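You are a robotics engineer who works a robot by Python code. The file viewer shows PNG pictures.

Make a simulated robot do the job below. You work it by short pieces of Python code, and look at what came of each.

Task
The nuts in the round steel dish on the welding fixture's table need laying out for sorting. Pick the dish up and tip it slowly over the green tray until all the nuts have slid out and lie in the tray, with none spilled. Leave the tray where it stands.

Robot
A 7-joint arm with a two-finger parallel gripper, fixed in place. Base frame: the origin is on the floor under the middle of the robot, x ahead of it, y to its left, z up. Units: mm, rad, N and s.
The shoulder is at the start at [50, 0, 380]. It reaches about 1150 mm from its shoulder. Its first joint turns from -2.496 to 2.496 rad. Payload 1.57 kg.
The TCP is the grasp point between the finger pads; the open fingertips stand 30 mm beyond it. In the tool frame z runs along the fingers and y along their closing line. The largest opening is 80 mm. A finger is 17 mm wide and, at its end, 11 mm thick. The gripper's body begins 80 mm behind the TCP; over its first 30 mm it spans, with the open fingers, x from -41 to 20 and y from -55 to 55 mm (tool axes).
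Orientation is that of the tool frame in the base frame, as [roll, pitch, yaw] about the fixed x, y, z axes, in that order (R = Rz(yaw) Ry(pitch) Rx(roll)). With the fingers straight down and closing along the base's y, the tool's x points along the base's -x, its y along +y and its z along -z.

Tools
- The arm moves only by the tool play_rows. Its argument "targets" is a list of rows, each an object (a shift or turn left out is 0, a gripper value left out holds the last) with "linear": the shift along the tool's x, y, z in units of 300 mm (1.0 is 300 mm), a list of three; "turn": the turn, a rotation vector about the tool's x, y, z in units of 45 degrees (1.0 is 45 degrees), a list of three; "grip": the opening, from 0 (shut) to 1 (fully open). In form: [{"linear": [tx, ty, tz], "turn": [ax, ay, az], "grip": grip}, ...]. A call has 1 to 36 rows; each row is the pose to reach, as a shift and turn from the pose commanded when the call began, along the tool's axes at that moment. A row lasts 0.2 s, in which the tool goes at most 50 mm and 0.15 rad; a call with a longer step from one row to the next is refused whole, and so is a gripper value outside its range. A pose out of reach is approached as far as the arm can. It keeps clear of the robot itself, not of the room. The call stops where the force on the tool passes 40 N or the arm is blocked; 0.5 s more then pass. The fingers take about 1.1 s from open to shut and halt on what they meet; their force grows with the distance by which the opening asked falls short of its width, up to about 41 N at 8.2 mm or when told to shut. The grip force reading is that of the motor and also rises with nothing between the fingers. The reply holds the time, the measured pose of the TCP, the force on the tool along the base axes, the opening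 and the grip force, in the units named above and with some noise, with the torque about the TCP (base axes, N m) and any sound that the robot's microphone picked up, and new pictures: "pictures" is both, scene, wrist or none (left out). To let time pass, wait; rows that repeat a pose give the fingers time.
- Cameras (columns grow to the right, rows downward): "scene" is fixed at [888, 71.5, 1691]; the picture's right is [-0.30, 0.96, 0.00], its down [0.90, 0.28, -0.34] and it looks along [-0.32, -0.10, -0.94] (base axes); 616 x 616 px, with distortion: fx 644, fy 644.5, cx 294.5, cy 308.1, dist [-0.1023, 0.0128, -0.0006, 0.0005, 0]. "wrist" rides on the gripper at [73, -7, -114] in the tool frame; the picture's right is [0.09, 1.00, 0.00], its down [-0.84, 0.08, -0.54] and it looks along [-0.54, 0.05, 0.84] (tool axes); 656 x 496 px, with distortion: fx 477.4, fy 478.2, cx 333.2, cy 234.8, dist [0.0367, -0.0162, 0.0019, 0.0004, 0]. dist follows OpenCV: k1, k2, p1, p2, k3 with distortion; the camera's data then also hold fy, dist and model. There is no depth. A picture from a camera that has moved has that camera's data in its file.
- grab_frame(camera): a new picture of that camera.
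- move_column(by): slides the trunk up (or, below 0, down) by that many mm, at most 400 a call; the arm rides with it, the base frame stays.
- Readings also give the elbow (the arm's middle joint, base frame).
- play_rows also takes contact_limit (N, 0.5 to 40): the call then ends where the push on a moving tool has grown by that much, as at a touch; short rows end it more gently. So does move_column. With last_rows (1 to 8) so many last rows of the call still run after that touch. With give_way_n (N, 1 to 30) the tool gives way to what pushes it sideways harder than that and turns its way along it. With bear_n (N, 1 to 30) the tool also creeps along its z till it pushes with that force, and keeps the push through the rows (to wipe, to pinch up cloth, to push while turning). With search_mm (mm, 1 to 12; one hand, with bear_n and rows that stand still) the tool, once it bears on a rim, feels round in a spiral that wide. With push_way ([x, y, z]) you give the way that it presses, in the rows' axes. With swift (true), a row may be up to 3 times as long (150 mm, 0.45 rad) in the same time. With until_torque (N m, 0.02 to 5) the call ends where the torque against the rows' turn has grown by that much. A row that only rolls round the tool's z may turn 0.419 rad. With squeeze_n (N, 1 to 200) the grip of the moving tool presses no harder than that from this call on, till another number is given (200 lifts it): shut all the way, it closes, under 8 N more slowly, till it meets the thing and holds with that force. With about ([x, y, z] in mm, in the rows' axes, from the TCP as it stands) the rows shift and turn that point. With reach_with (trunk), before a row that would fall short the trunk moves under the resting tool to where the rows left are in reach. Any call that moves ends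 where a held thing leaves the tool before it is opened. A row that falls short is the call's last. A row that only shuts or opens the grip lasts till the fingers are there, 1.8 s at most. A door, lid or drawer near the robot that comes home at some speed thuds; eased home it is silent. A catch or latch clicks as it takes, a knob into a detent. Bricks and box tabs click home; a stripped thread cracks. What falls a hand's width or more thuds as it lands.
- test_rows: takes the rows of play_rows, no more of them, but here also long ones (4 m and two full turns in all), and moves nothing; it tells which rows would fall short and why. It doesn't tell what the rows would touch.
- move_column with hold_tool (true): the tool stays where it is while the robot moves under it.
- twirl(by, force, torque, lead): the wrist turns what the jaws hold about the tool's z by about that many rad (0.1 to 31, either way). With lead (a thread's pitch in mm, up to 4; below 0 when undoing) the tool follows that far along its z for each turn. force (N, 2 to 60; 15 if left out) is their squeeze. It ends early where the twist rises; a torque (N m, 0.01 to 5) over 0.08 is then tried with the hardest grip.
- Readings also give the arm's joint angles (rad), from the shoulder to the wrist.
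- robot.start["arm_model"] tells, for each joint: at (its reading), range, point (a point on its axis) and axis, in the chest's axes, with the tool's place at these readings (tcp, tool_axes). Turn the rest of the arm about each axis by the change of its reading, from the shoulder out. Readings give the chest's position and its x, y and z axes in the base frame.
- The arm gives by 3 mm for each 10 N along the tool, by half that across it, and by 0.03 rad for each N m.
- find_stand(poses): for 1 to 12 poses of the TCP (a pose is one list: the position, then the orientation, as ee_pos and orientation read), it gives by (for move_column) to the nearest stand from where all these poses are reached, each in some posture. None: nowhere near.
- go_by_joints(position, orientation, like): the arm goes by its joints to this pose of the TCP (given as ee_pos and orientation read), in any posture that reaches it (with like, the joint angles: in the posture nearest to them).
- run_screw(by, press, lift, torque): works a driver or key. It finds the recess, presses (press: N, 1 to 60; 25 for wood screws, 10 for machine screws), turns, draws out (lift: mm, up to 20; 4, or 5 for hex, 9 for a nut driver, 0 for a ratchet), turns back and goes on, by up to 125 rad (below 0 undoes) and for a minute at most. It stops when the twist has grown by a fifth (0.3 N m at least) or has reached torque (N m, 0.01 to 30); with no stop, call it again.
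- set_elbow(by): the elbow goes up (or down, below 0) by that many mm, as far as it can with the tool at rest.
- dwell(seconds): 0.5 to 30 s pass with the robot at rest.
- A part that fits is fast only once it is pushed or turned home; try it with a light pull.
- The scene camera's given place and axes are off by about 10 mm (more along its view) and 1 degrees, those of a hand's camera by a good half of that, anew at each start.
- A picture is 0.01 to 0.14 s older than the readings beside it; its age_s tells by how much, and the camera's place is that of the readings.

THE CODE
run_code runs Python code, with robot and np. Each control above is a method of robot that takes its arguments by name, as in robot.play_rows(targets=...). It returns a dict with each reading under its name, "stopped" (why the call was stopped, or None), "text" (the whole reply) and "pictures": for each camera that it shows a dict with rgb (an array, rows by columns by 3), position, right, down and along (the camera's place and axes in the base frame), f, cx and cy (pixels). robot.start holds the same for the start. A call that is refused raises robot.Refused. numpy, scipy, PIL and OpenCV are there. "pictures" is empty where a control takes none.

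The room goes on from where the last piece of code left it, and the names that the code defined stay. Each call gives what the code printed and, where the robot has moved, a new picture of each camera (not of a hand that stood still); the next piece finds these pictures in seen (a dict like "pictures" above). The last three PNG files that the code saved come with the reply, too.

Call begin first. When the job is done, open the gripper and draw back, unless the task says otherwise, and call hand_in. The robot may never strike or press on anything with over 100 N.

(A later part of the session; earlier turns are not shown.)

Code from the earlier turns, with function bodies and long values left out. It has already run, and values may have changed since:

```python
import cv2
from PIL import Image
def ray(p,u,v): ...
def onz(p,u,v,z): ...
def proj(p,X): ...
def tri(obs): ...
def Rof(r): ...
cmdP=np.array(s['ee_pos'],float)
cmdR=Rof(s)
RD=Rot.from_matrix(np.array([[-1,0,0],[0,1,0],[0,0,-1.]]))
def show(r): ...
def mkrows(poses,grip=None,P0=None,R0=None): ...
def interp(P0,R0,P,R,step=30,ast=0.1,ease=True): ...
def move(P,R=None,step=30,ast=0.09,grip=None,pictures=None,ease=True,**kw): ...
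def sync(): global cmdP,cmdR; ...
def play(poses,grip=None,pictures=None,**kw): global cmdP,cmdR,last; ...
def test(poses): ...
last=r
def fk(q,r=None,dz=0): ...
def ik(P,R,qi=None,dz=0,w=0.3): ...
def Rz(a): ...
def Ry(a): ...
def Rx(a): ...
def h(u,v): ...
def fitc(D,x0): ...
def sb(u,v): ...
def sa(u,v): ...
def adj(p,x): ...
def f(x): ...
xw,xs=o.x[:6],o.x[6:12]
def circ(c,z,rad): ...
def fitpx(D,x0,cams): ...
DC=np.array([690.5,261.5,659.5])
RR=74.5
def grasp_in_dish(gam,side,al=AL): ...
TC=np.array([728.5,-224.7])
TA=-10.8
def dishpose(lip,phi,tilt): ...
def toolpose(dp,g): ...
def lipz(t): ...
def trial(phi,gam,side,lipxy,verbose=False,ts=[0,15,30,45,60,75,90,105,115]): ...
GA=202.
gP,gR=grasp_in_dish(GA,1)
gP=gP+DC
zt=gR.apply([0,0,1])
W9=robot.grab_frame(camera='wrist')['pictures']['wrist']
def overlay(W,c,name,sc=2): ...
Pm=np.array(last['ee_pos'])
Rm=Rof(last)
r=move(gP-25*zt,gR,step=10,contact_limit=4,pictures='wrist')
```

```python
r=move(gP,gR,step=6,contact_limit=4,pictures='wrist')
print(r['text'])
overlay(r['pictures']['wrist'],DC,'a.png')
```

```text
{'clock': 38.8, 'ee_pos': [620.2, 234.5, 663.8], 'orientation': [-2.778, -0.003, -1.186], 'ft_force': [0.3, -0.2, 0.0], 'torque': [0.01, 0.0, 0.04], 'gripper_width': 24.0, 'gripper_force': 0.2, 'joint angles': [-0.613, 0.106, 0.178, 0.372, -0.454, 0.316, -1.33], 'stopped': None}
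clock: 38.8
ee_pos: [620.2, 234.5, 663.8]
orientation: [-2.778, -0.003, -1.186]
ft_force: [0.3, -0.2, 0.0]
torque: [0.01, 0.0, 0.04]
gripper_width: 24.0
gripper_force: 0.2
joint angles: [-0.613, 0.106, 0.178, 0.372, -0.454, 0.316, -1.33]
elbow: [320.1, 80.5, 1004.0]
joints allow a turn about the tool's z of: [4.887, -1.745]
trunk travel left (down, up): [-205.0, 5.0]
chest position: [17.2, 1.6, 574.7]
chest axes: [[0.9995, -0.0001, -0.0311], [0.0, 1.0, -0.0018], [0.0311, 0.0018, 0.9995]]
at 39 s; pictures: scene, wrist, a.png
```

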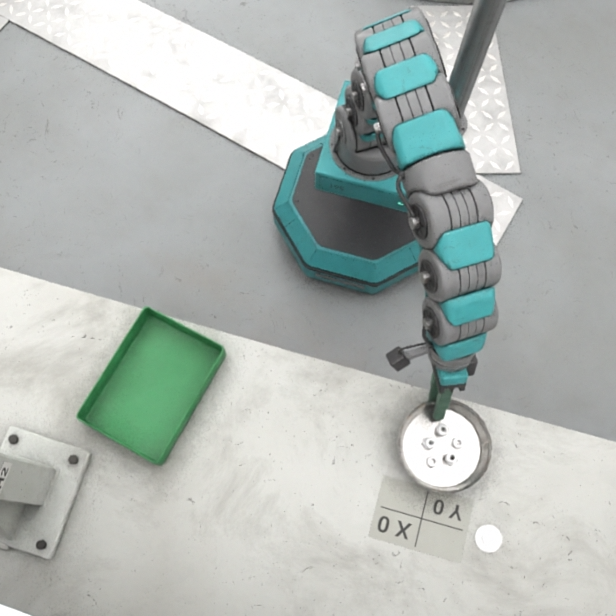

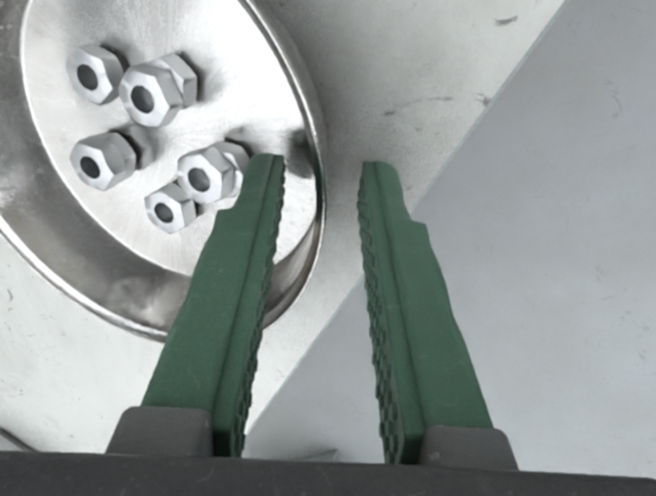

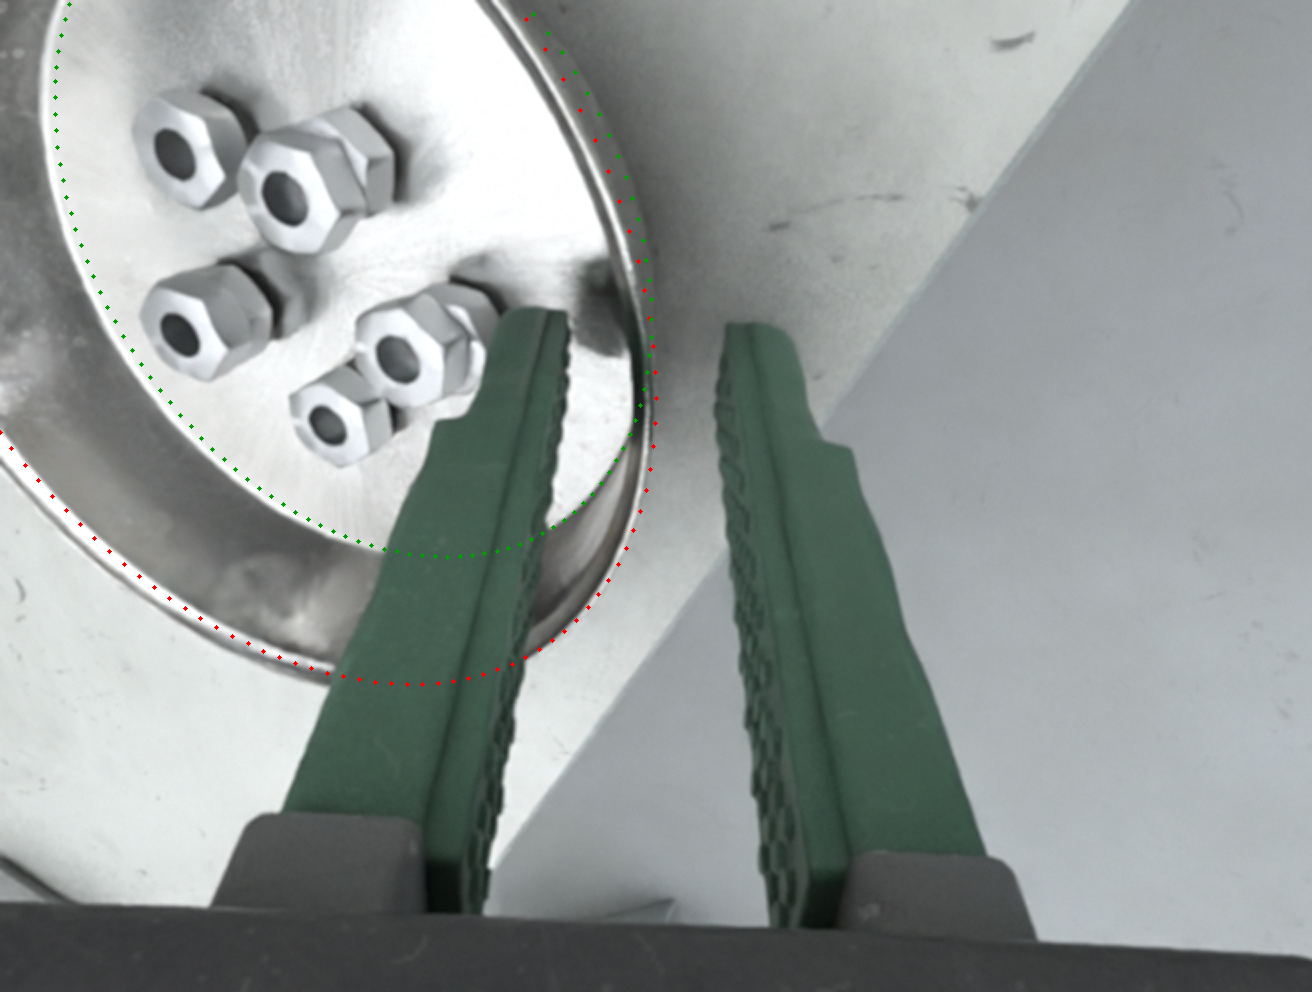

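```python
F0=robot.dwell(seconds=1); print(F0['ft_force'],F0['torque'])
r=robot.play_rows(targets=[{'grip':g} for g in [0.25,0.2,0.15,0.1,0.05,0,0,0,0]],pictures='both'); last=r
print(r['text'])
overlay(r['pictures']['wrist'],DC,'a.png')
```

```text
[-0.6, 0.5, 0.2] [0.0, -0.01, 0.03]
clock: 42.0
ee_pos: [619.9, 234.7, 664.1]
orientation: [-2.775, -0.004, -1.184]
ft_force: [2.3, 0.5, 2.0]
mean force: [0.78, 0.41, 0.64]
torque: [0.0, -0.03, 0.01]
gripper_width: 2.2
gripper_force: 41.0
joint angles: [-0.611, 0.105, 0.176, 0.374, -0.454, 0.314, -1.326]
elbow: [317.9, 77.8, 1003.9]
joints allow a turn about the tool's z of: [4.887, -1.745]
trunk travel left (down, up): [-205.0, 5.0]
chest position: [17.6, 1.6, 572.3]
chest axes: [[0.9995, 0.0, -0.0311], [0.0, 1.0, -0.0019], [0.0311, 0.0019, 0.9995]]
at 42 s; pictures: scene, wrist, a.png
```

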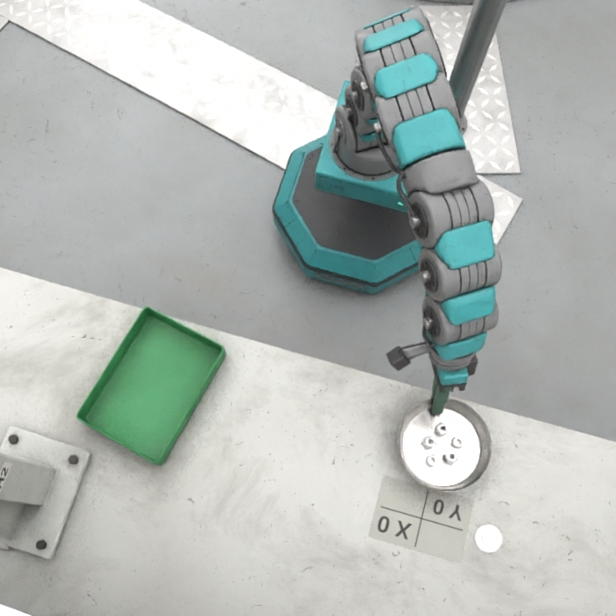

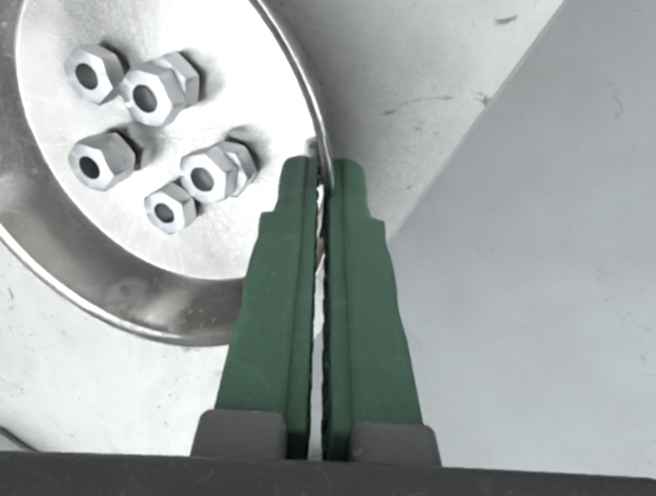

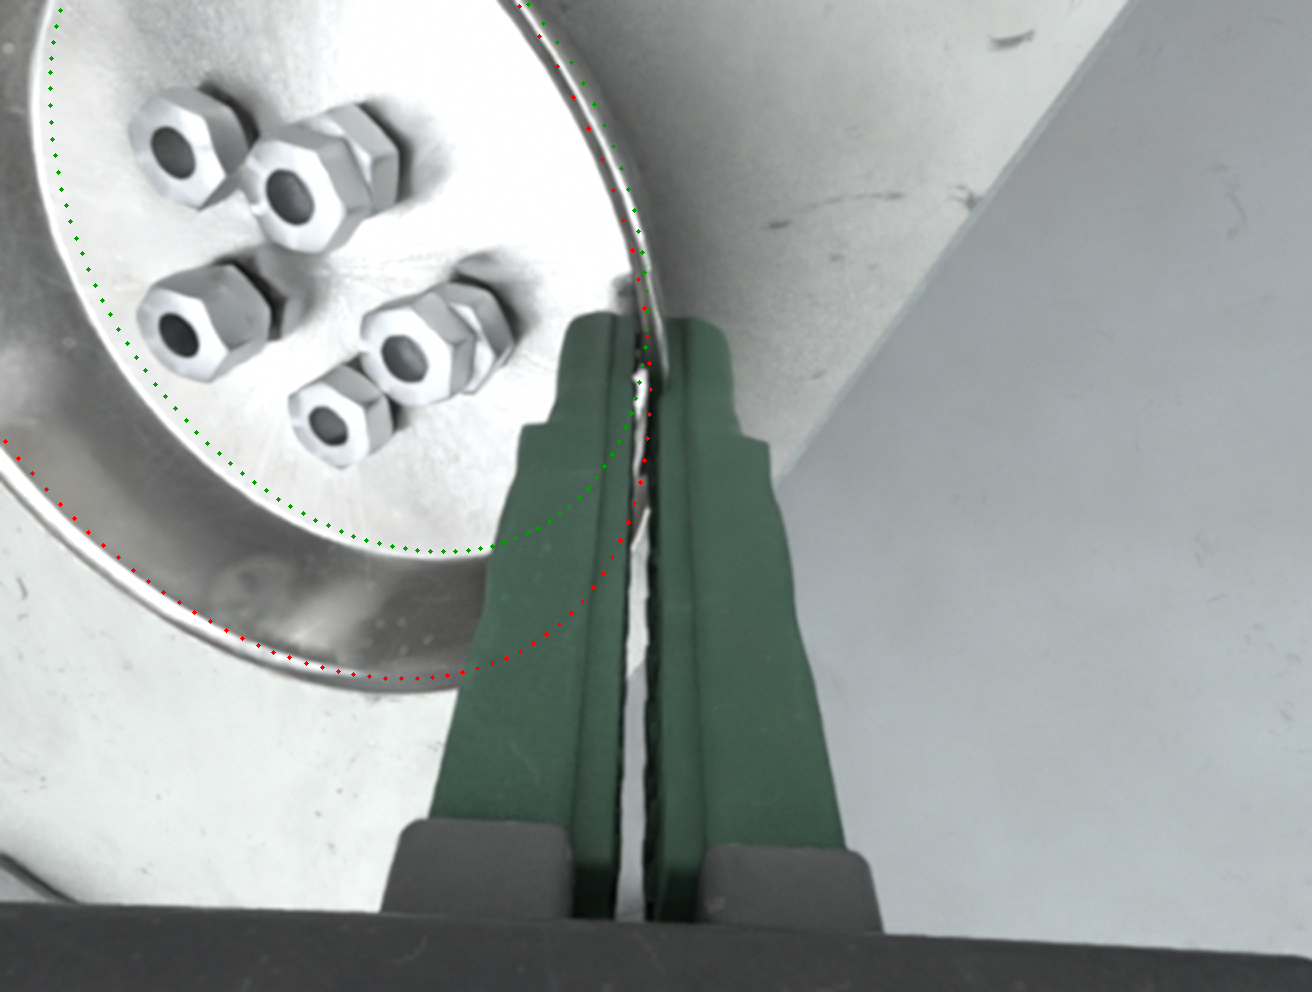

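```python
Wg=seen['wrist']
r=move(gP+[0,0,15],gR,step=3,contact_limit=15)
d=robot.dwell(seconds=1.5); print(d['text'])
W10=robot.grab_frame(camera='wrist')['pictures']['wrist']
overlay(W10,DC+[0,0,15],'a.png')
```

```text
{'clock': 44.0, 'ee_pos': [619.3, 234.5, 678.8], 'orientation': [-2.776, 0.0, -1.182], 'ft_force': [-0.8, 0.6, -3.1], 'torque': [-0.11, 0.24, -0.01], 'gripper_width': 2.2, 'gripper_force': 40.8, 'joint angles': [-0.623, 0.101, 0.18, 0.363, -0.449, 0.332, -1.344], 'stopped': None}
clock: 45.5
ee_pos: [619.1, 234.5, 678.6]
orientation: [-2.776, 0.0, -1.182]
ft_force: [0.2, 0.0, -3.2]
mean force: [-0.18, -0.18, -3.57]
torque: [-0.11, 0.25, -0.05]
gripper_width: 2.2
gripper_force: 41.2
joint angles: [-0.623, 0.101, 0.18, 0.363, -0.449, 0.332, -1.344]
elbow: [313.0, 73.8, 1010.1]
trunk travel left (down, up): [-205.0, 5.0]
chest position: [17.7, 1.6, 572.3]
chest axes: [[0.9995, -0.0001, -0.0315], [0.0, 1.0, -0.0019], [0.0315, 0.0019, 0.9995]]
at 46 s; pictures: scene, wrist, a.png
```

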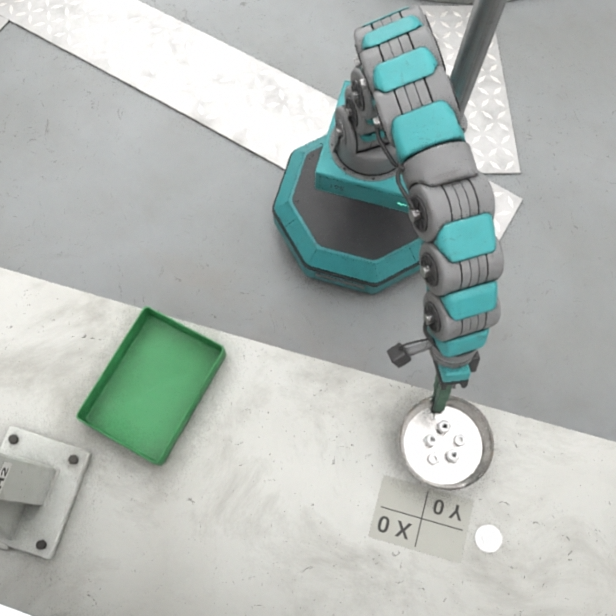

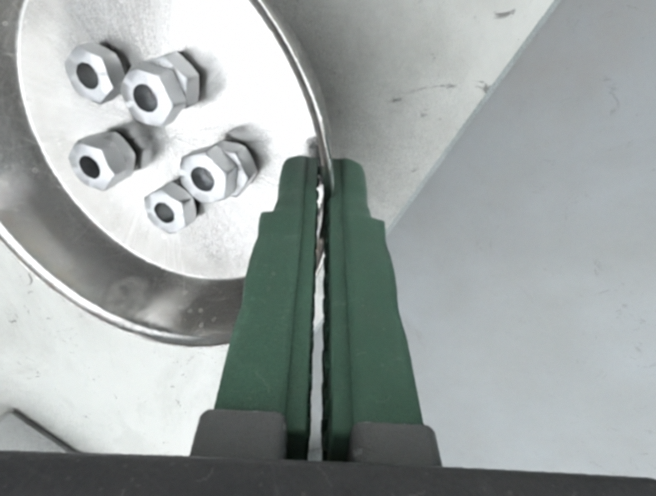

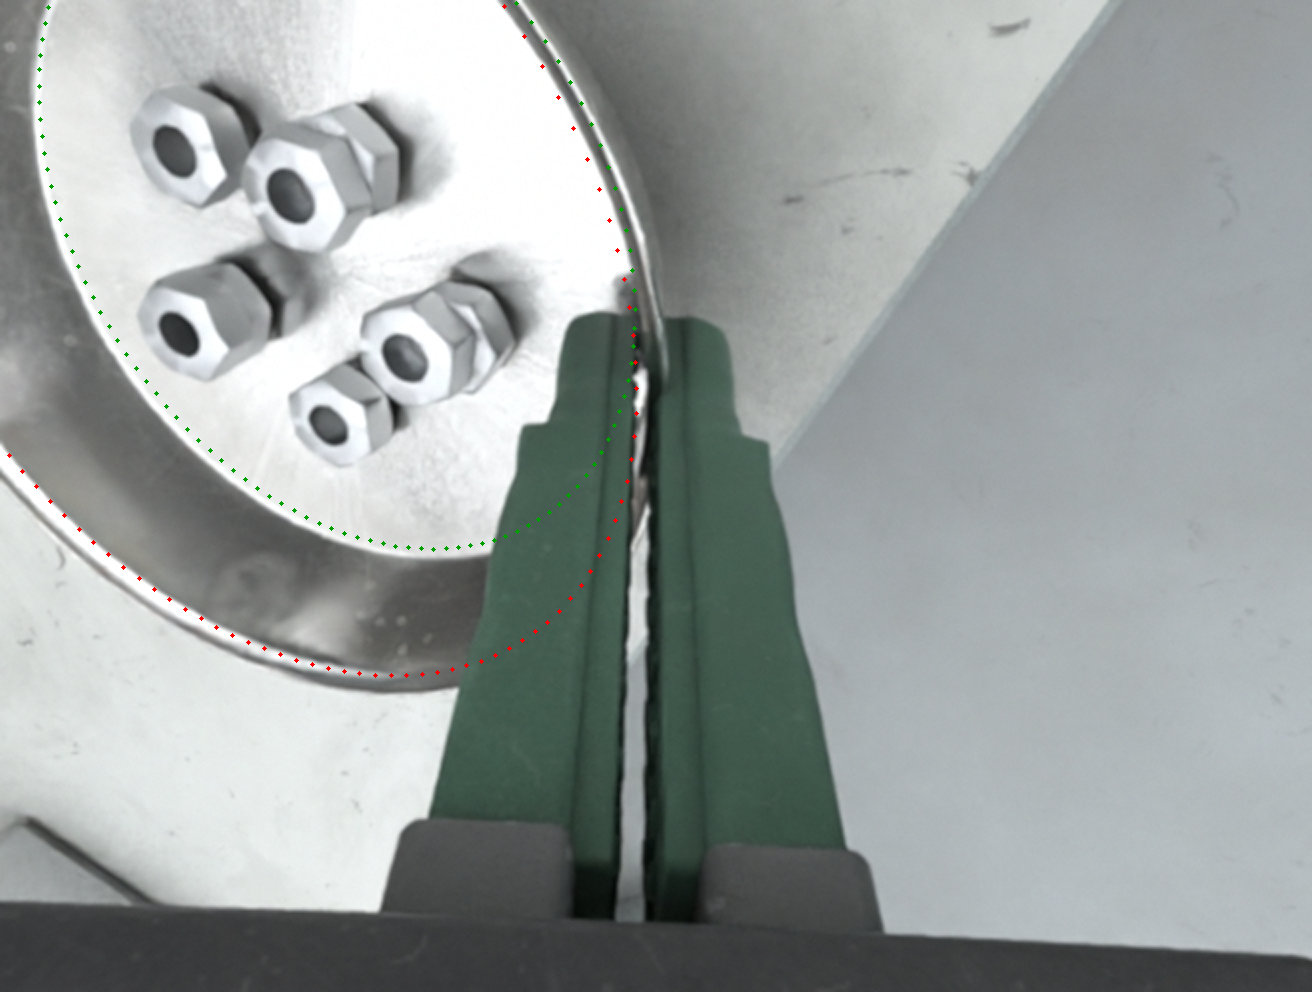

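```python
GAM=135; PHI=81.
G=grasp_in_dish(GAM,1)
ul=np.array([np.cos(np.radians(TA)),np.sin(np.radians(TA))]); us=np.array([-ul[1],ul[0]])
def lipP(t):
    off=np.interp(t,[0,30,60,120],[40,15,-8,-12]); z=np.interp(t,[0,15,30,45,60,75,90,120],[716,706,692,676,660,652,650,650])
    return np.r_[TC-12*ul+off*us,z]
def pour(t): return toolpose(dishpose(lipP(t),PHI,t),G)
dp_pts=np.vstack([circ([0,0],z,rad)[::4] for z,rad in [(0,75.5),(-5.5,71),(-20,67.5),(-33,64),(-38,55)]])
HL,HW=110,79
def clear(dp):
    X=dp[0]+dp[1].apply(dp_pts); a=(X[:,:2]-TC)@ul; b=(X[:,:2]-TC)@us
    dx=np.abs(a)-HL; dy=np.abs(b)-HW
    dw=np.abs(np.where((dx>0)&(dy>0),np.hypot(dx,dy),np.maximum(dx,dy)))
    return np.hypot(np.maximum(dw-2,0),np.maximum(X[:,2]-656,0)).min().round(1),(X[:,2].min()-625).round(1)
q=np.array([0.4,0.22,0,0.18,0,0.5,-2.4])
for t in [0,10,20,30,40,50,60,70,80,90,100,110,118]:
    P,R=pour(t); q,e,a=ik(P,R,q)
    print(t,P.round(),R.apply([0,0,1]).round(2),q.round(2),round(e+300*a,1),clear(dishpose(lipP(t),PHI,t)),'wrist',(P+R.apply([0,0,-215])).round())
up=(gP+[0,0,58],gR)
path=interp(cmdP,cmdR,*up,step=60,ease=False)+interp(*up,*pour(0),step=60,ease=False)+[pour(t) for t in range(10,120,6)]
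print(len(path)); test(path[:36]);
```

```text
0 [ 651. -301.  722.] [ 0.29  0.21 -0.93] [ 0.63  0.27  0.03  0.06  0.36  0.64 -2.73] 0.0 (np.float64(22.0), np.float64(53.0)) wrist [ 589. -347.  922.]
10 [ 650. -307.  737.] [ 0.26  0.05 -0.96] [ 0.62  0.25 -0.01  0.07  0.23  0.62 -2.74] 0.0 (np.float64(33.1), np.float64(50.3)) wrist [ 593. -317.  944.]
20 [ 650. -308.  750.] [ 0.24 -0.12 -0.96] [ 0.55  0.23 -0.02  0.09  0.06  0.59 -2.74] 0.0 (np.float64(38.3), np.float64(47.3)) wrist [ 599. -282.  958.]
30 [ 650. -306.  761.] [ 0.21 -0.28 -0.94] [ 0.45  0.22 -0.02  0.11 -0.13  0.56 -2.72] 0.0 (np.float64(38.4), np.float64(43.7)) wrist [ 604. -245.  962.]
40 [ 650. -300.  768.] [ 0.19 -0.44 -0.88] [ 0.35  0.21 -0.02  0.14 -0.32  0.53 -2.67] 0.0 (np.float64(34.7), np.float64(37.8)) wrist [ 610. -206.  957.]
50 [ 652. -292.  772.] [ 0.16 -0.59 -0.79] [ 0.24  0.21 -0.02  0.17 -0.53  0.5  -2.56] 0.0 (np.float64(29.2), np.float64(32.5)) wrist [ 616. -166.  943.]
60 [ 653. -280.  774.] [ 0.14 -0.71 -0.69] [ 0.13  0.21 -0.02  0.2  -0.74  0.47 -2.42] 0.0 (np.float64(22.9), np.float64(27.6)) wrist [ 622. -127.  921.]
70 [ 656. -261.  777.] [ 0.13 -0.82 -0.56] [ 0.02  0.22 -0.02  0.24 -0.95  0.47 -2.25] 0.0 (np.float64(25.1), np.float64(28.2)) wrist [629. -84. 897.]
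80 [ 659. -240.  778.] [ 0.11 -0.9  -0.41] [-0.07  0.23 -0.02  0.27 -1.13  0.48 -2.08] 0.0 (np.float64(27.8), np.float64(25.3)) wrist [635. -45. 867.]
90 [ 663. -218.  778.] [ 0.1  -0.96 -0.25] [-0.15  0.25 -0.01  0.29 -1.29  0.51 -1.93] 0.0 (np.float64(32.0), np.float64(24.0)) wrist [640. -12. 833.]
100 [ 666. -197.  775.] [ 0.1  -0.99 -0.09] [-0.2   0.28 -0.01  0.31 -1.42  0.54 -1.82] 0.0 (np.float64(37.0), np.float64(24.0)) wrist [645.  16. 794.]
110 [ 669. -177.  768.] [ 0.1  -0.99  0.08] [-0.24  0.3  -0.01  0.33 -1.53  0.58 -1.74] 0.0 (np.float64(41.1), np.float64(24.1)) wrist [648.  36. 751.]
118 [ 672. -162.  760.] [ 0.1  -0.97  0.21] [-0.26  0.32 -0.    0.34 -1.61  0.61 -1.69] 0.0 (np.float64(39.9), np.float64(24.1)) wrist [650.  47. 714.]
29
every row is in reach
at 46 s; pictures: scene, wrist
```

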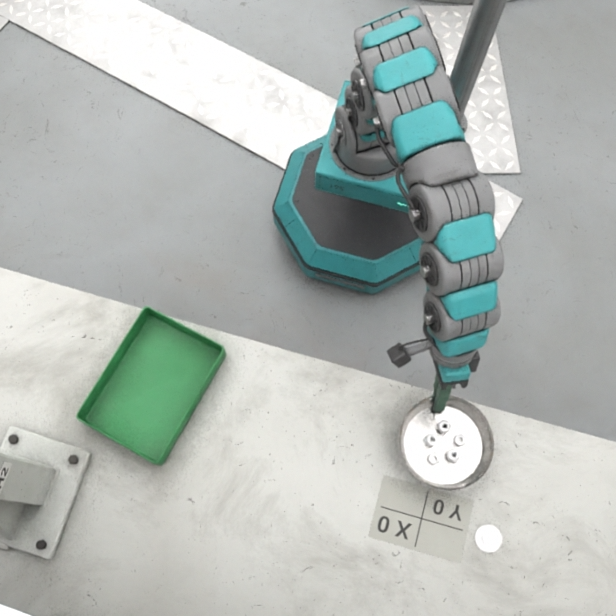

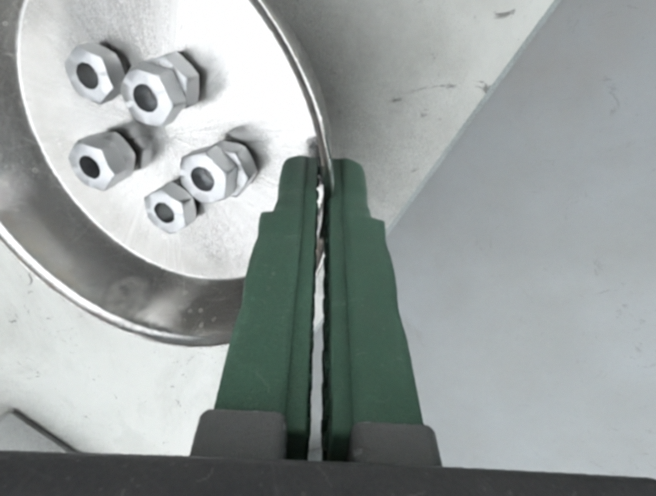

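```python
r=move(up[0]+[0,0,5],gR,step=8)
if not r.get('bad'):
    P,R=pour(0)
    r=move(P+[0,0,5],R,step=22,ast=0.05,pictures='both')
    print(r['text'])
```

```text
{'clock': 47.5, 'ee_pos': [620.1, 234.3, 727.3], 'orientation': [-2.776, 0.0, -1.182], 'ft_force': [0.3, 0.3, -3.1], 'torque': [-0.1, 0.26, -0.01], 'gripper_width': 2.2, 'gripper_force': 41.0, 'joint angles': [-0.661, 0.098, 0.18, 0.323, -0.429, 0.384, -1.377], 'stopped': None}
{'clock': 56.3, 'ee_pos': [653.7, -299.5, 725.7], 'orientation': [-2.774, -0.003, -0.927], 'ft_force': [-0.4, 0.6, -3.4], 'torque': [-0.15, 0.23, 0.01], 'gripper_width': 2.2, 'gripper_force': 41.0, 'joint angles': [0.093, 0.237, 0.312, 0.091, -0.105, 0.597, -2.822], 'stopped': None}
clock: 56.3
ee_pos: [653.7, -299.5, 725.7]
orientation: [-2.774, -0.003, -0.927]
ft_force: [-0.4, 0.6, -3.4]
torque: [-0.15, 0.23, 0.01]
gripper_width: 2.2
gripper_force: 41.0
joint angles: [0.093, 0.237, 0.312, 0.091, -0.105, 0.597, -2.822]
elbow: [354.1, -219.1, 960.2]
joints allow a turn about the tool's z of: [5.76, -0.175]
trunk travel left (down, up): [-205.0, 5.0]
chest position: [18.8, -1.5, 576.3]
chest axes: [[0.9995, 0.0001, -0.032], [-0.0001, 1.0, 0.0008], [0.032, -0.0008, 0.9995]]
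at 56 s; pictures: scene, wrist
```

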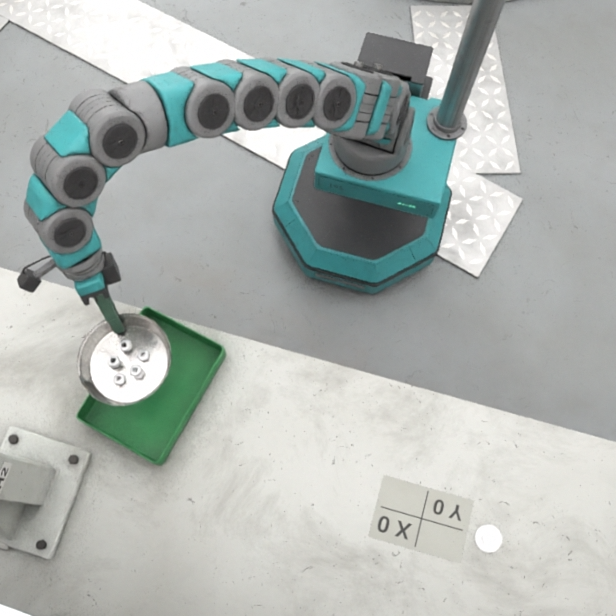

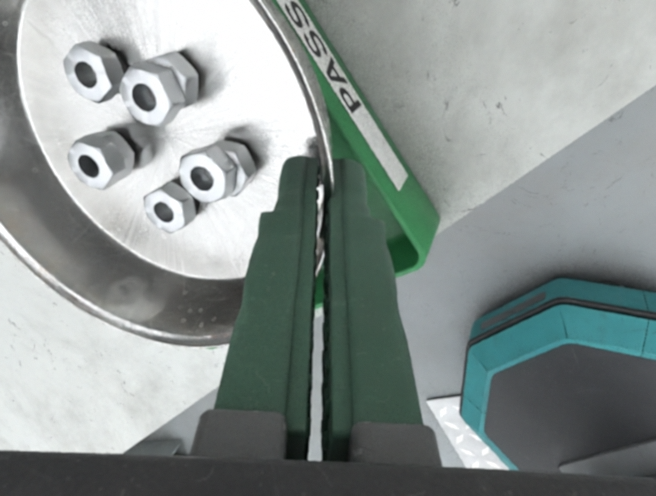

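```python
t=test([pour(t) for t in range(0,120,4)])
def tip(t0,t1,dt=1.2,hold=2,**kw):
    n=int(np.ceil(abs(t1-t0)/dt)); ts=list(np.linspace(t0,t1,n+1)[1:])+[t1]*hold
    r=play([pour(t) for t in ts],pictures='both',**kw); print(r['text']); return r
def crop(name='a.png'):
    im=robot.grab_frame(camera='scene')['pictures']['scene']['rgb']
    Image.fromarray(im[270:490,40:260]).resize((880,880),Image.BICUBIC).save(name)
if 'every row' in t['text']:
    r=tip(0,35); crop()
```

```text
every row is in reach
clock: 63.4
ee_pos: [650.7, -301.8, 764.4]
orientation: [3.051, -0.418, -0.837]
ft_force: [0.4, 0.5, -3.8]
mean force: [-0.12, 0.25, -3.72]
torque: [-0.09, 0.17, 0.0]
gripper_width: 2.2
gripper_force: 40.9
joint angles: [0.258, 0.171, 0.065, 0.223, -0.38, 0.461, -2.616]
elbow: [349.2, -115.3, 1019.7]
joints allow a turn about the tool's z of: [5.585, -0.349]
trunk travel left (down, up): [-205.0, 5.0]
chest position: [18.9, 0.1, 577.3]
chest axes: [[0.9995, 0.0, -0.0319], [0.0, 1.0, 0.0002], [0.0319, -0.0002, 0.9995]]
at 63 s; pictures: scene, wrist, a.png
```

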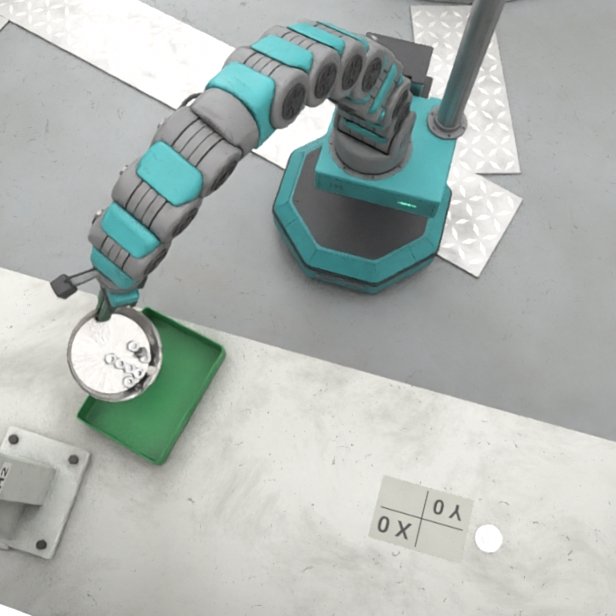

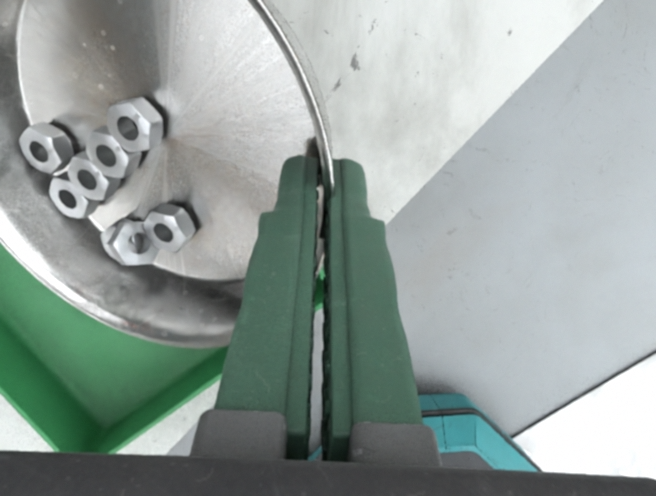

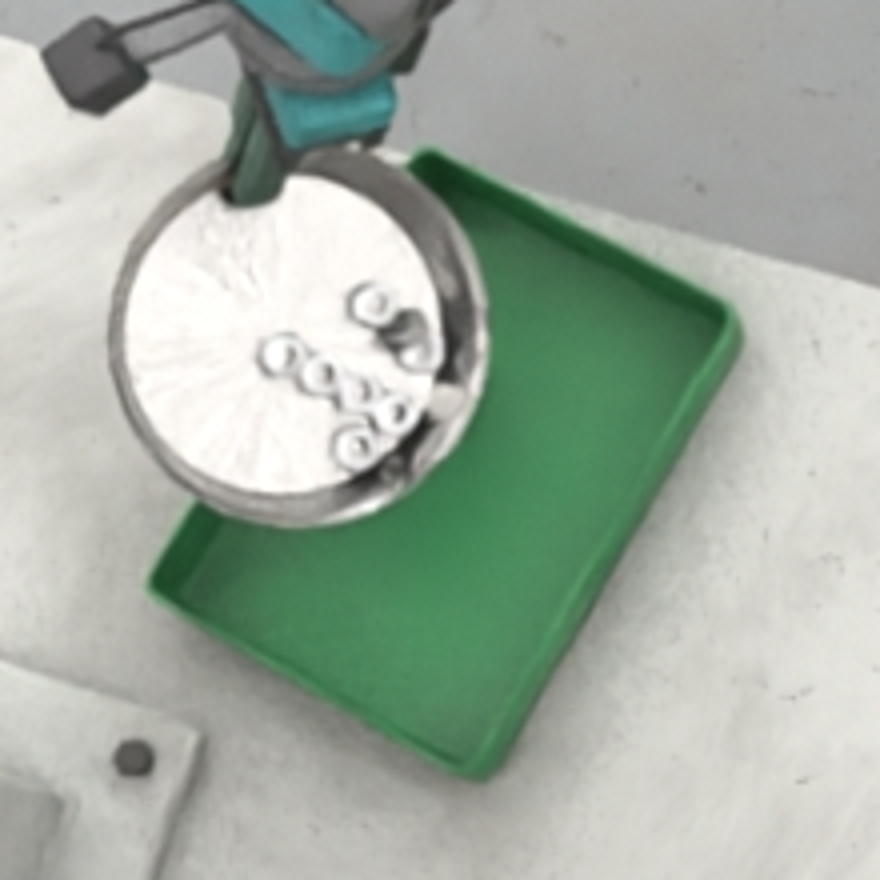

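```python
r=tip(35,65,dt=1.0,contact_limit=8); crop()
```

```text
clock: 70.0
ee_pos: [656.5, -268.9, 774.8]
orientation: [2.528, -0.697, -0.561]
ft_force: [-0.1, 0.0, -3.9]
mean force: [-0.16, -0.17, -3.87]
torque: [-0.01, 0.21, -0.03]
gripper_width: 2.2
gripper_force: 41.3
joint angles: [0.335, 0.15, -0.192, 0.293, -0.534, 0.405, -2.321]
elbow: [367.3, 4.3, 995.8]
joints allow a turn about the tool's z of: [5.411, -0.698]
trunk travel left (down, up): [-209.0, 1.0]
chest position: [18.9, 0.5, 577.3]
chest axes: [[0.9995, 0.0, -0.0319], [0.0, 1.0, -0.0004], [0.0319, 0.0004, 0.9995]]
at 70 s; pictures: scene, wrist, a.png
```

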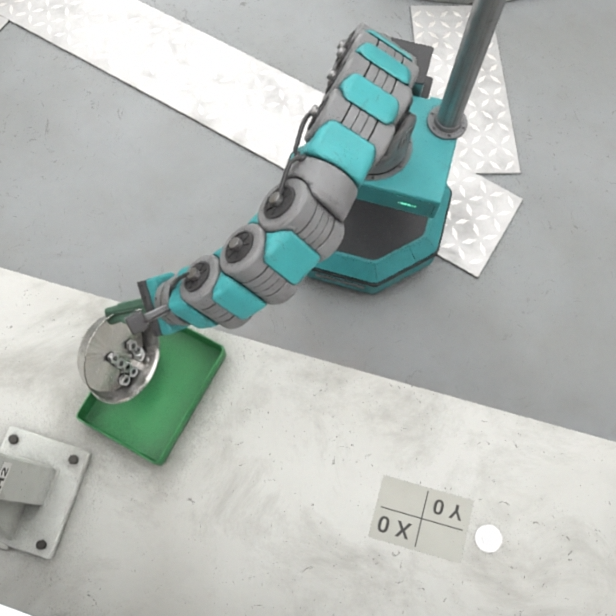

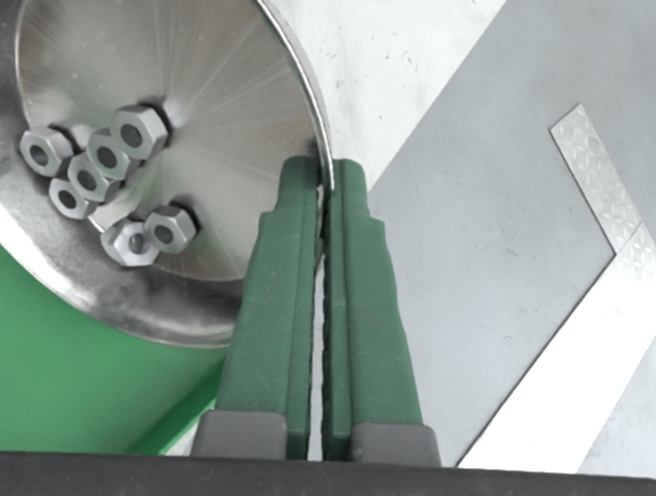

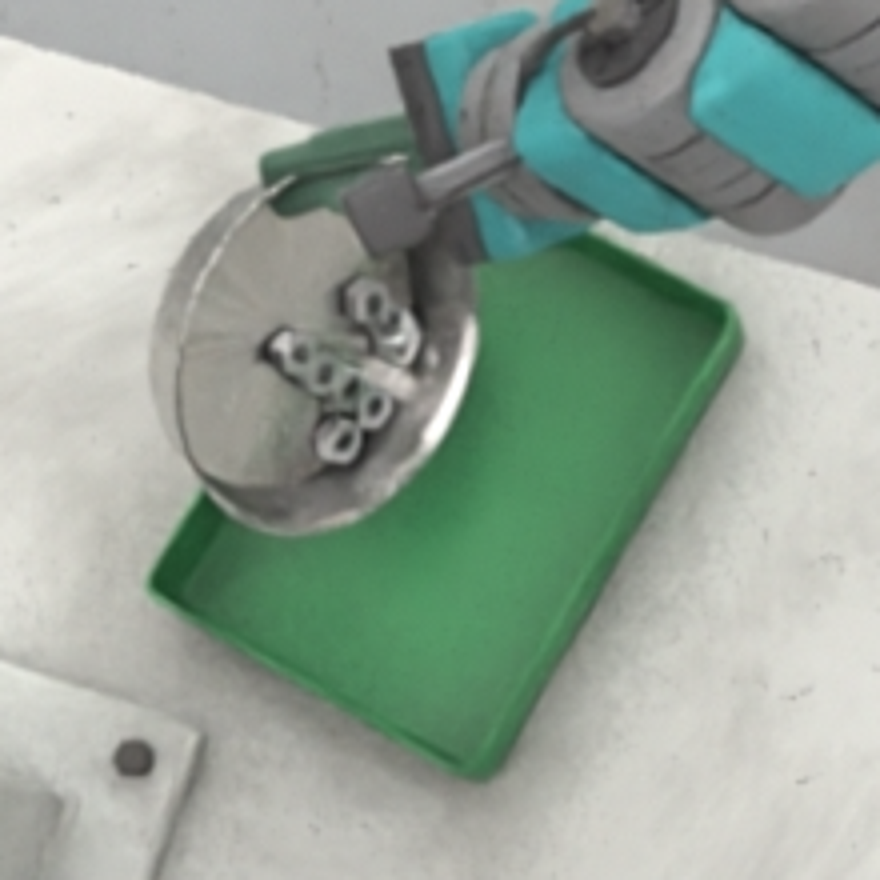

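```python
def lipP(t):
    off=np.interp(t,[0,30,60,65,75,82,120],[40,15,-8,-8.3,-20,-24,-24]); z=np.interp(t,[0,15,30,45,60,65,75,90,120],[716,706,692,676,660,657.3,651,649,649])
    return np.r_[TC-12*ul+off*us,z]
for t in [65,70,75,80,85,90,100,110]: print(t,clear(dishpose(lipP(t),PHI,t)))
t=test([pour(t) for t in range(66,118,3)])
if 'every row' in t['text']:
    r=tip(65,82,dt=0.6,contact_limit=8); crop()
```

```text
65 (np.float64(24.0), np.float64(27.9))
70 (np.float64(19.8), np.float64(27.7))
75 (np.float64(15.5), np.float64(25.0))
80 (np.float64(15.0), np.float64(24.3))
85 (np.float64(16.6), np.float64(23.7))
90 (np.float64(19.5), np.float64(23.0))
100 (np.float64(24.1), np.float64(23.0))
110 (np.float64(29.2), np.float64(23.1))
every row is in reach
clock: 76.7
ee_pos: [659.5, -249.3, 777.2]
orientation: [2.14, -0.774, -0.295]
ft_force: [0.1, -0.9, -4.3]
mean force: [-0.37, 0.08, -3.58]
torque: [0.1, 0.18, 0.0]
gripper_width: 2.2
gripper_force: 41.2
joint angles: [0.372, 0.154, -0.344, 0.311, -0.604, 0.407, -2.173]
elbow: [381.6, 59.9, 953.7]
joints allow a turn about the tool's z of: [5.236, -0.873]
trunk travel left (down, up): [-209.0, 1.0]
chest position: [19.0, 0.6, 577.3]
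chest axes: [[0.9995, 0.0, -0.032], [0.0, 1.0, -0.0007], [0.032, 0.0007, 0.9995]]
at 77 s; pictures: scene, wrist, a.png
```

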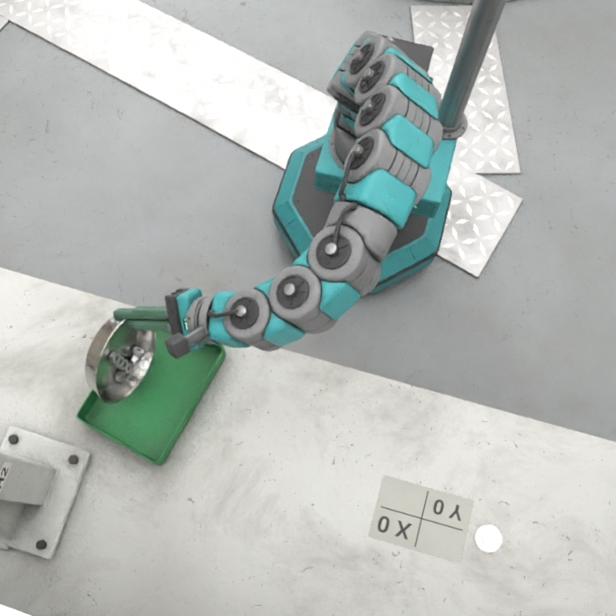

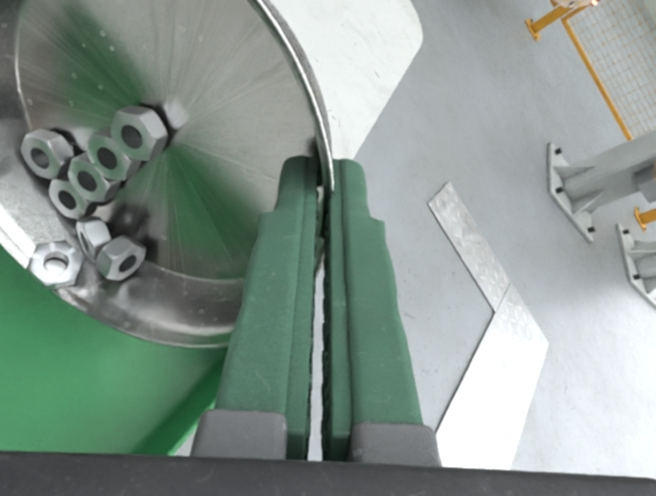

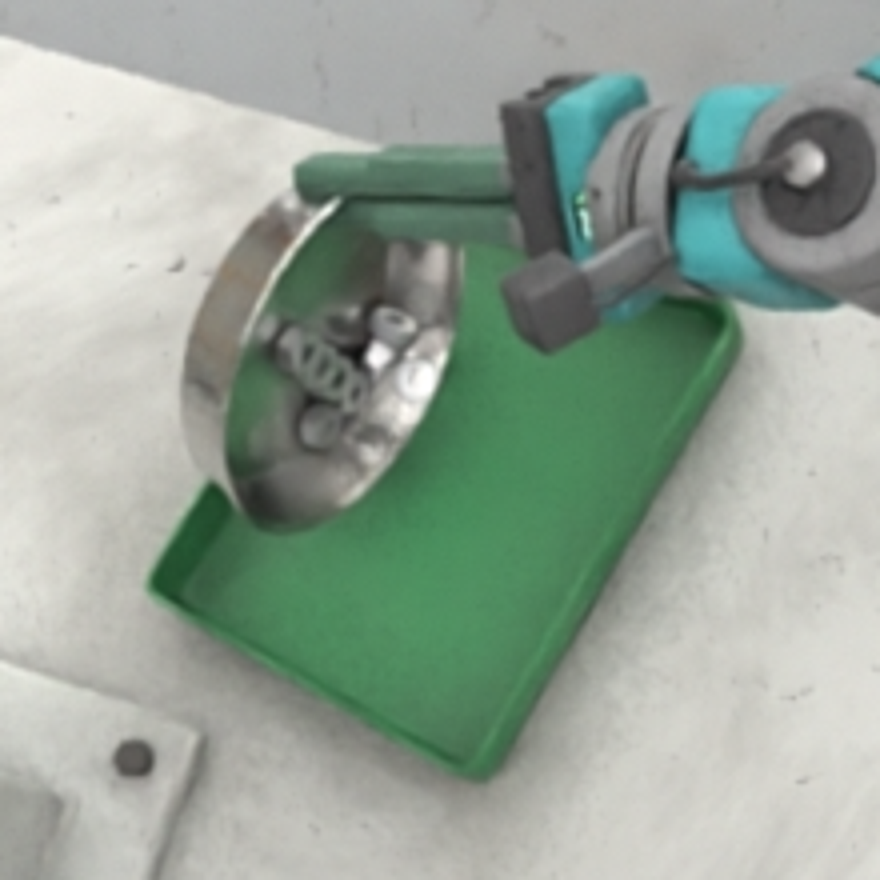

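```python
r=tip(82,95,dt=0.45,hold=4,contact_limit=8); crop()
```

```text
clock: 84.1
ee_pos: [663.9, -221.3, 775.5]
orientation: [1.825, -0.787, -0.073]
ft_force: [0.3, 1.0, -2.7]
mean force: [-0.12, 0.04, -2.9]
torque: [0.12, 0.13, 0.01]
gripper_width: 2.2
gripper_force: 40.9
joint angles: [0.391, 0.164, -0.457, 0.309, -0.651, 0.433, -2.066]
elbow: [388.6, 100.4, 908.0]
joints allow a turn about the tool's z of: [5.236, -1.047]
trunk travel left (down, up): [-209.0, 1.0]
chest position: [19.0, 0.3, 578.2]
chest axes: [[0.9995, 0.0, -0.032], [0.0, 1.0, -0.001], [0.032, 0.001, 0.9995]]
heard: thud
at 84 s; pictures: scene, wrist, a.png
```

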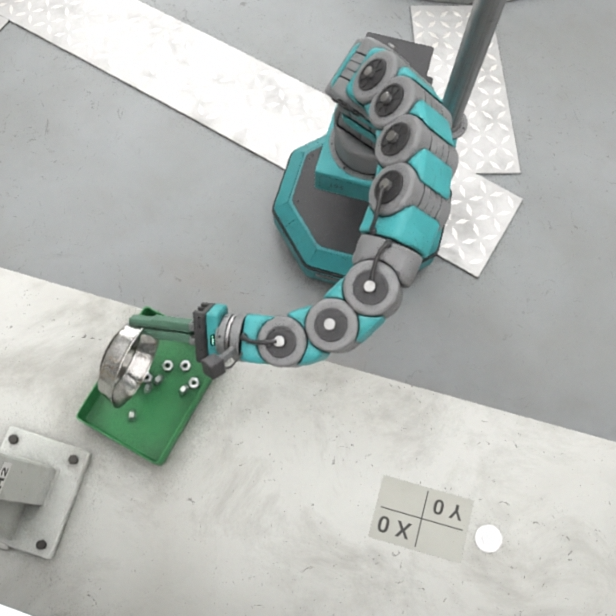

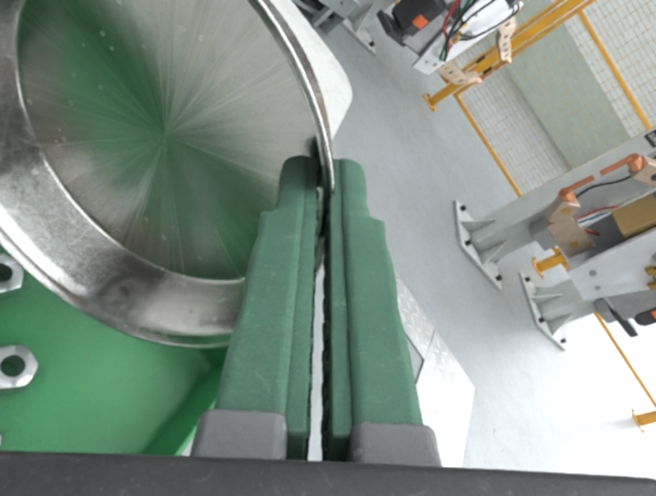

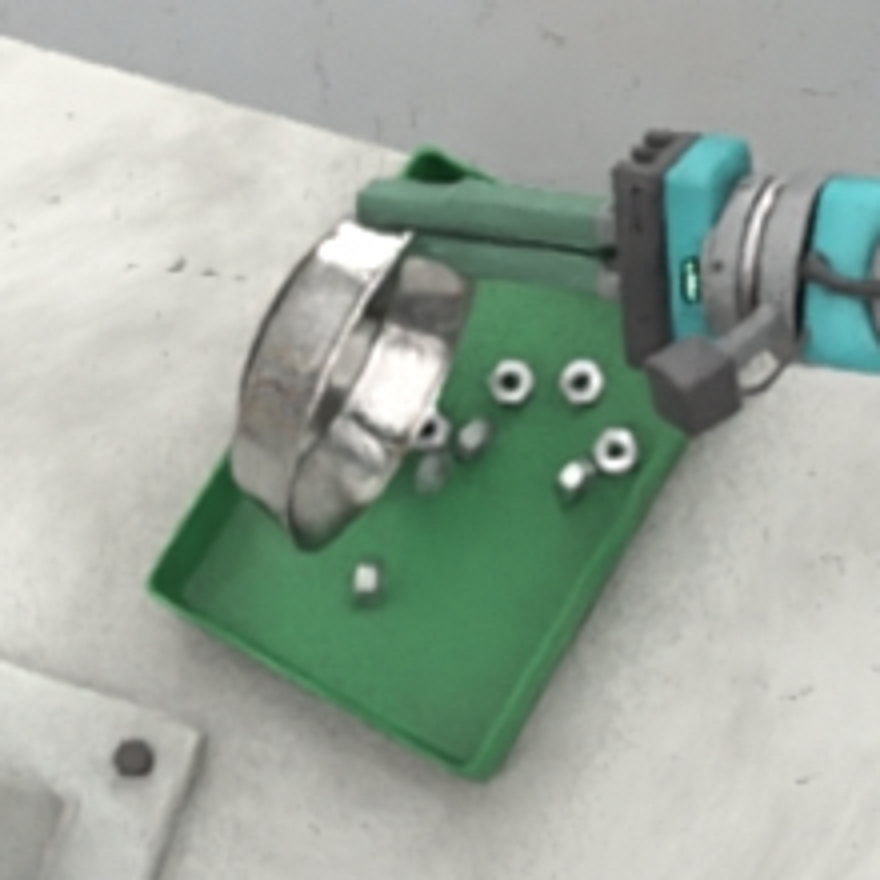

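```python
P,R=pour(95)
r=move(P+[0,0,25],R,step=8)
def back(t):
    P,R=pour(t); return P+[0,0,np.interp(t,[0,40,95],[5,20,25])],R
t=test([back(t) for t in np.linspace(92,0,32)])
if 'every row' in t['text']:
    r=play([back(t) for t in np.linspace(93,0,35)]+[back(0)],pictures='both'); print(r['text'])
```

```text
{'clock': 85.4, 'ee_pos': [663.3, -219.8, 799.9], 'orientation': [1.824, -0.787, -0.074], 'ft_force': [-0.5, -0.9, -3.8], 'torque': [0.1, 0.16, 0.01], 'gripper_width': 2.2, 'gripper_force': 41.4, 'joint angles': [0.389, 0.159, -0.438, 0.3, -0.667, 0.442, -2.117], 'stopped': None}
every row is in reach
clock: 93.8
ee_pos: [653.6, -298.6, 726.6]
orientation: [-2.776, 0.0, -0.933]
ft_force: [-0.1, -0.7, -2.4]
torque: [-0.16, 0.19, 0.01]
gripper_width: 2.2
gripper_force: 40.9
joint angles: [0.215, 0.232, 0.251, 0.122, -0.019, 0.576, -2.801]
elbow: [347.6, -220.1, 967.9]
joints allow a turn about the tool's z of: [5.76, -0.175]
trunk travel left (down, up): [-209.0, 1.0]
chest position: [18.3, 0.1, 576.0]
chest axes: [[0.9995, 0.0, -0.0318], [0.0001, 1.0, 0.0008], [0.0318, -0.0008, 0.9995]]
at 94 s; pictures: scene, wrist
```

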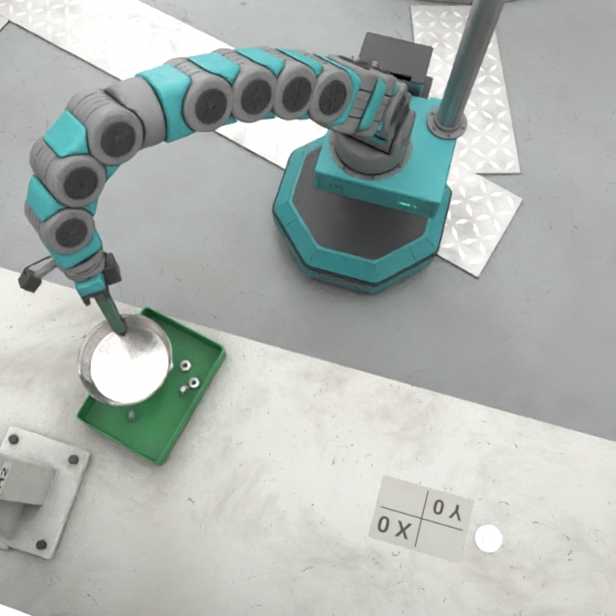

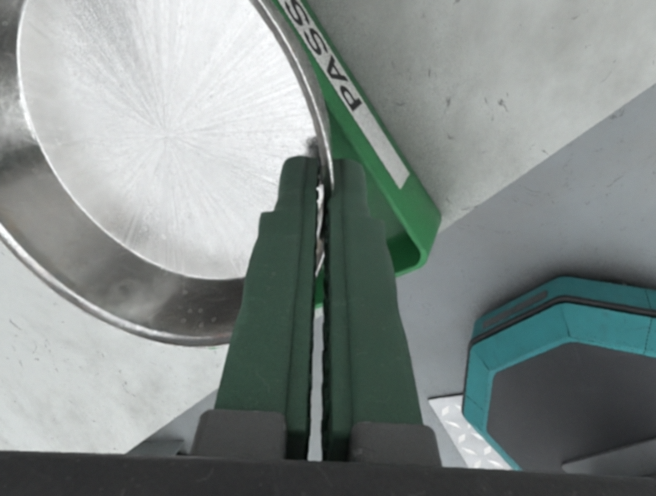

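```python
r=move(gP+[0,0,62],gR,step=25,ast=0.05)
if not r.get('bad'):
    r=move(gP+[0,0,12],gR,step=10)
    r=move(gP+[0,0,-1],gR,step=1.5,ease=False,contact_limit=3)
    d=robot.dwell(seconds=1); print(d['text'])
crop()
```

```text
{'clock': 101.3, 'ee_pos': [618.9, 235.4, 727.5], 'orientation': [-2.773, 0.001, -1.181], 'ft_force': [0.0, -0.2, -3.0], 'torque': [-0.08, 0.18, 0.0], 'gripper_width': 2.2, 'gripper_force': 40.9, 'joint angles': [-0.19, 0.098, -0.162, 0.33, 0.356, 0.374, -1.705], 'stopped': None}
{'clock': 103.3, 'ee_pos': [619.3, 235.5, 677.8], 'orientation': [-2.772, 0.001, -1.181], 'ft_force': [-0.5, -0.2, -3.0], 'torque': [-0.11, 0.18, 0.03], 'gripper_width': 2.2, 'gripper_force': 40.8, 'joint angles': [-0.229, 0.103, -0.157, 0.37, 0.36, 0.318, -1.728], 'stopped': None}
{'clock': 105.6, 'ee_pos': [619.3, 236.7, 664.0], 'orientation': [-2.773, 0.001, -1.181], 'ft_force': [1.1, 0.7, -2.4], 'torque': [-0.07, 0.23, 0.04], 'gripper_width': 2.2, 'gripper_force': 41.1, 'joint angles': [-0.239, 0.106, -0.154, 0.379, 0.361, 0.304, -1.733], 'stopped': None}
clock: 106.6
ee_pos: [619.5, 236.5, 663.8]
orientation: [-2.773, 0.001, -1.181]
ft_force: [-0.6, -1.0, -3.4]
mean force: [-0.22, 0.11, -2.82]
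torque: [-0.08, 0.22, 0.0]
gripper_width: 2.2
gripper_force: 40.6
joint angles: [-0.239, 0.106, -0.154, 0.379, 0.36, 0.304, -1.733]
elbow: [293.7, 137.6, 1007.7]
trunk travel left (down, up): [-209.0, 1.0]
chest position: [18.0, 1.1, 577.1]
chest axes: [[0.9995, -0.0001, -0.0313], [0.0, 1.0, -0.0021], [0.0313, 0.0021, 0.9995]]
at 107 s; pictures: scene, wrist, a.png
```

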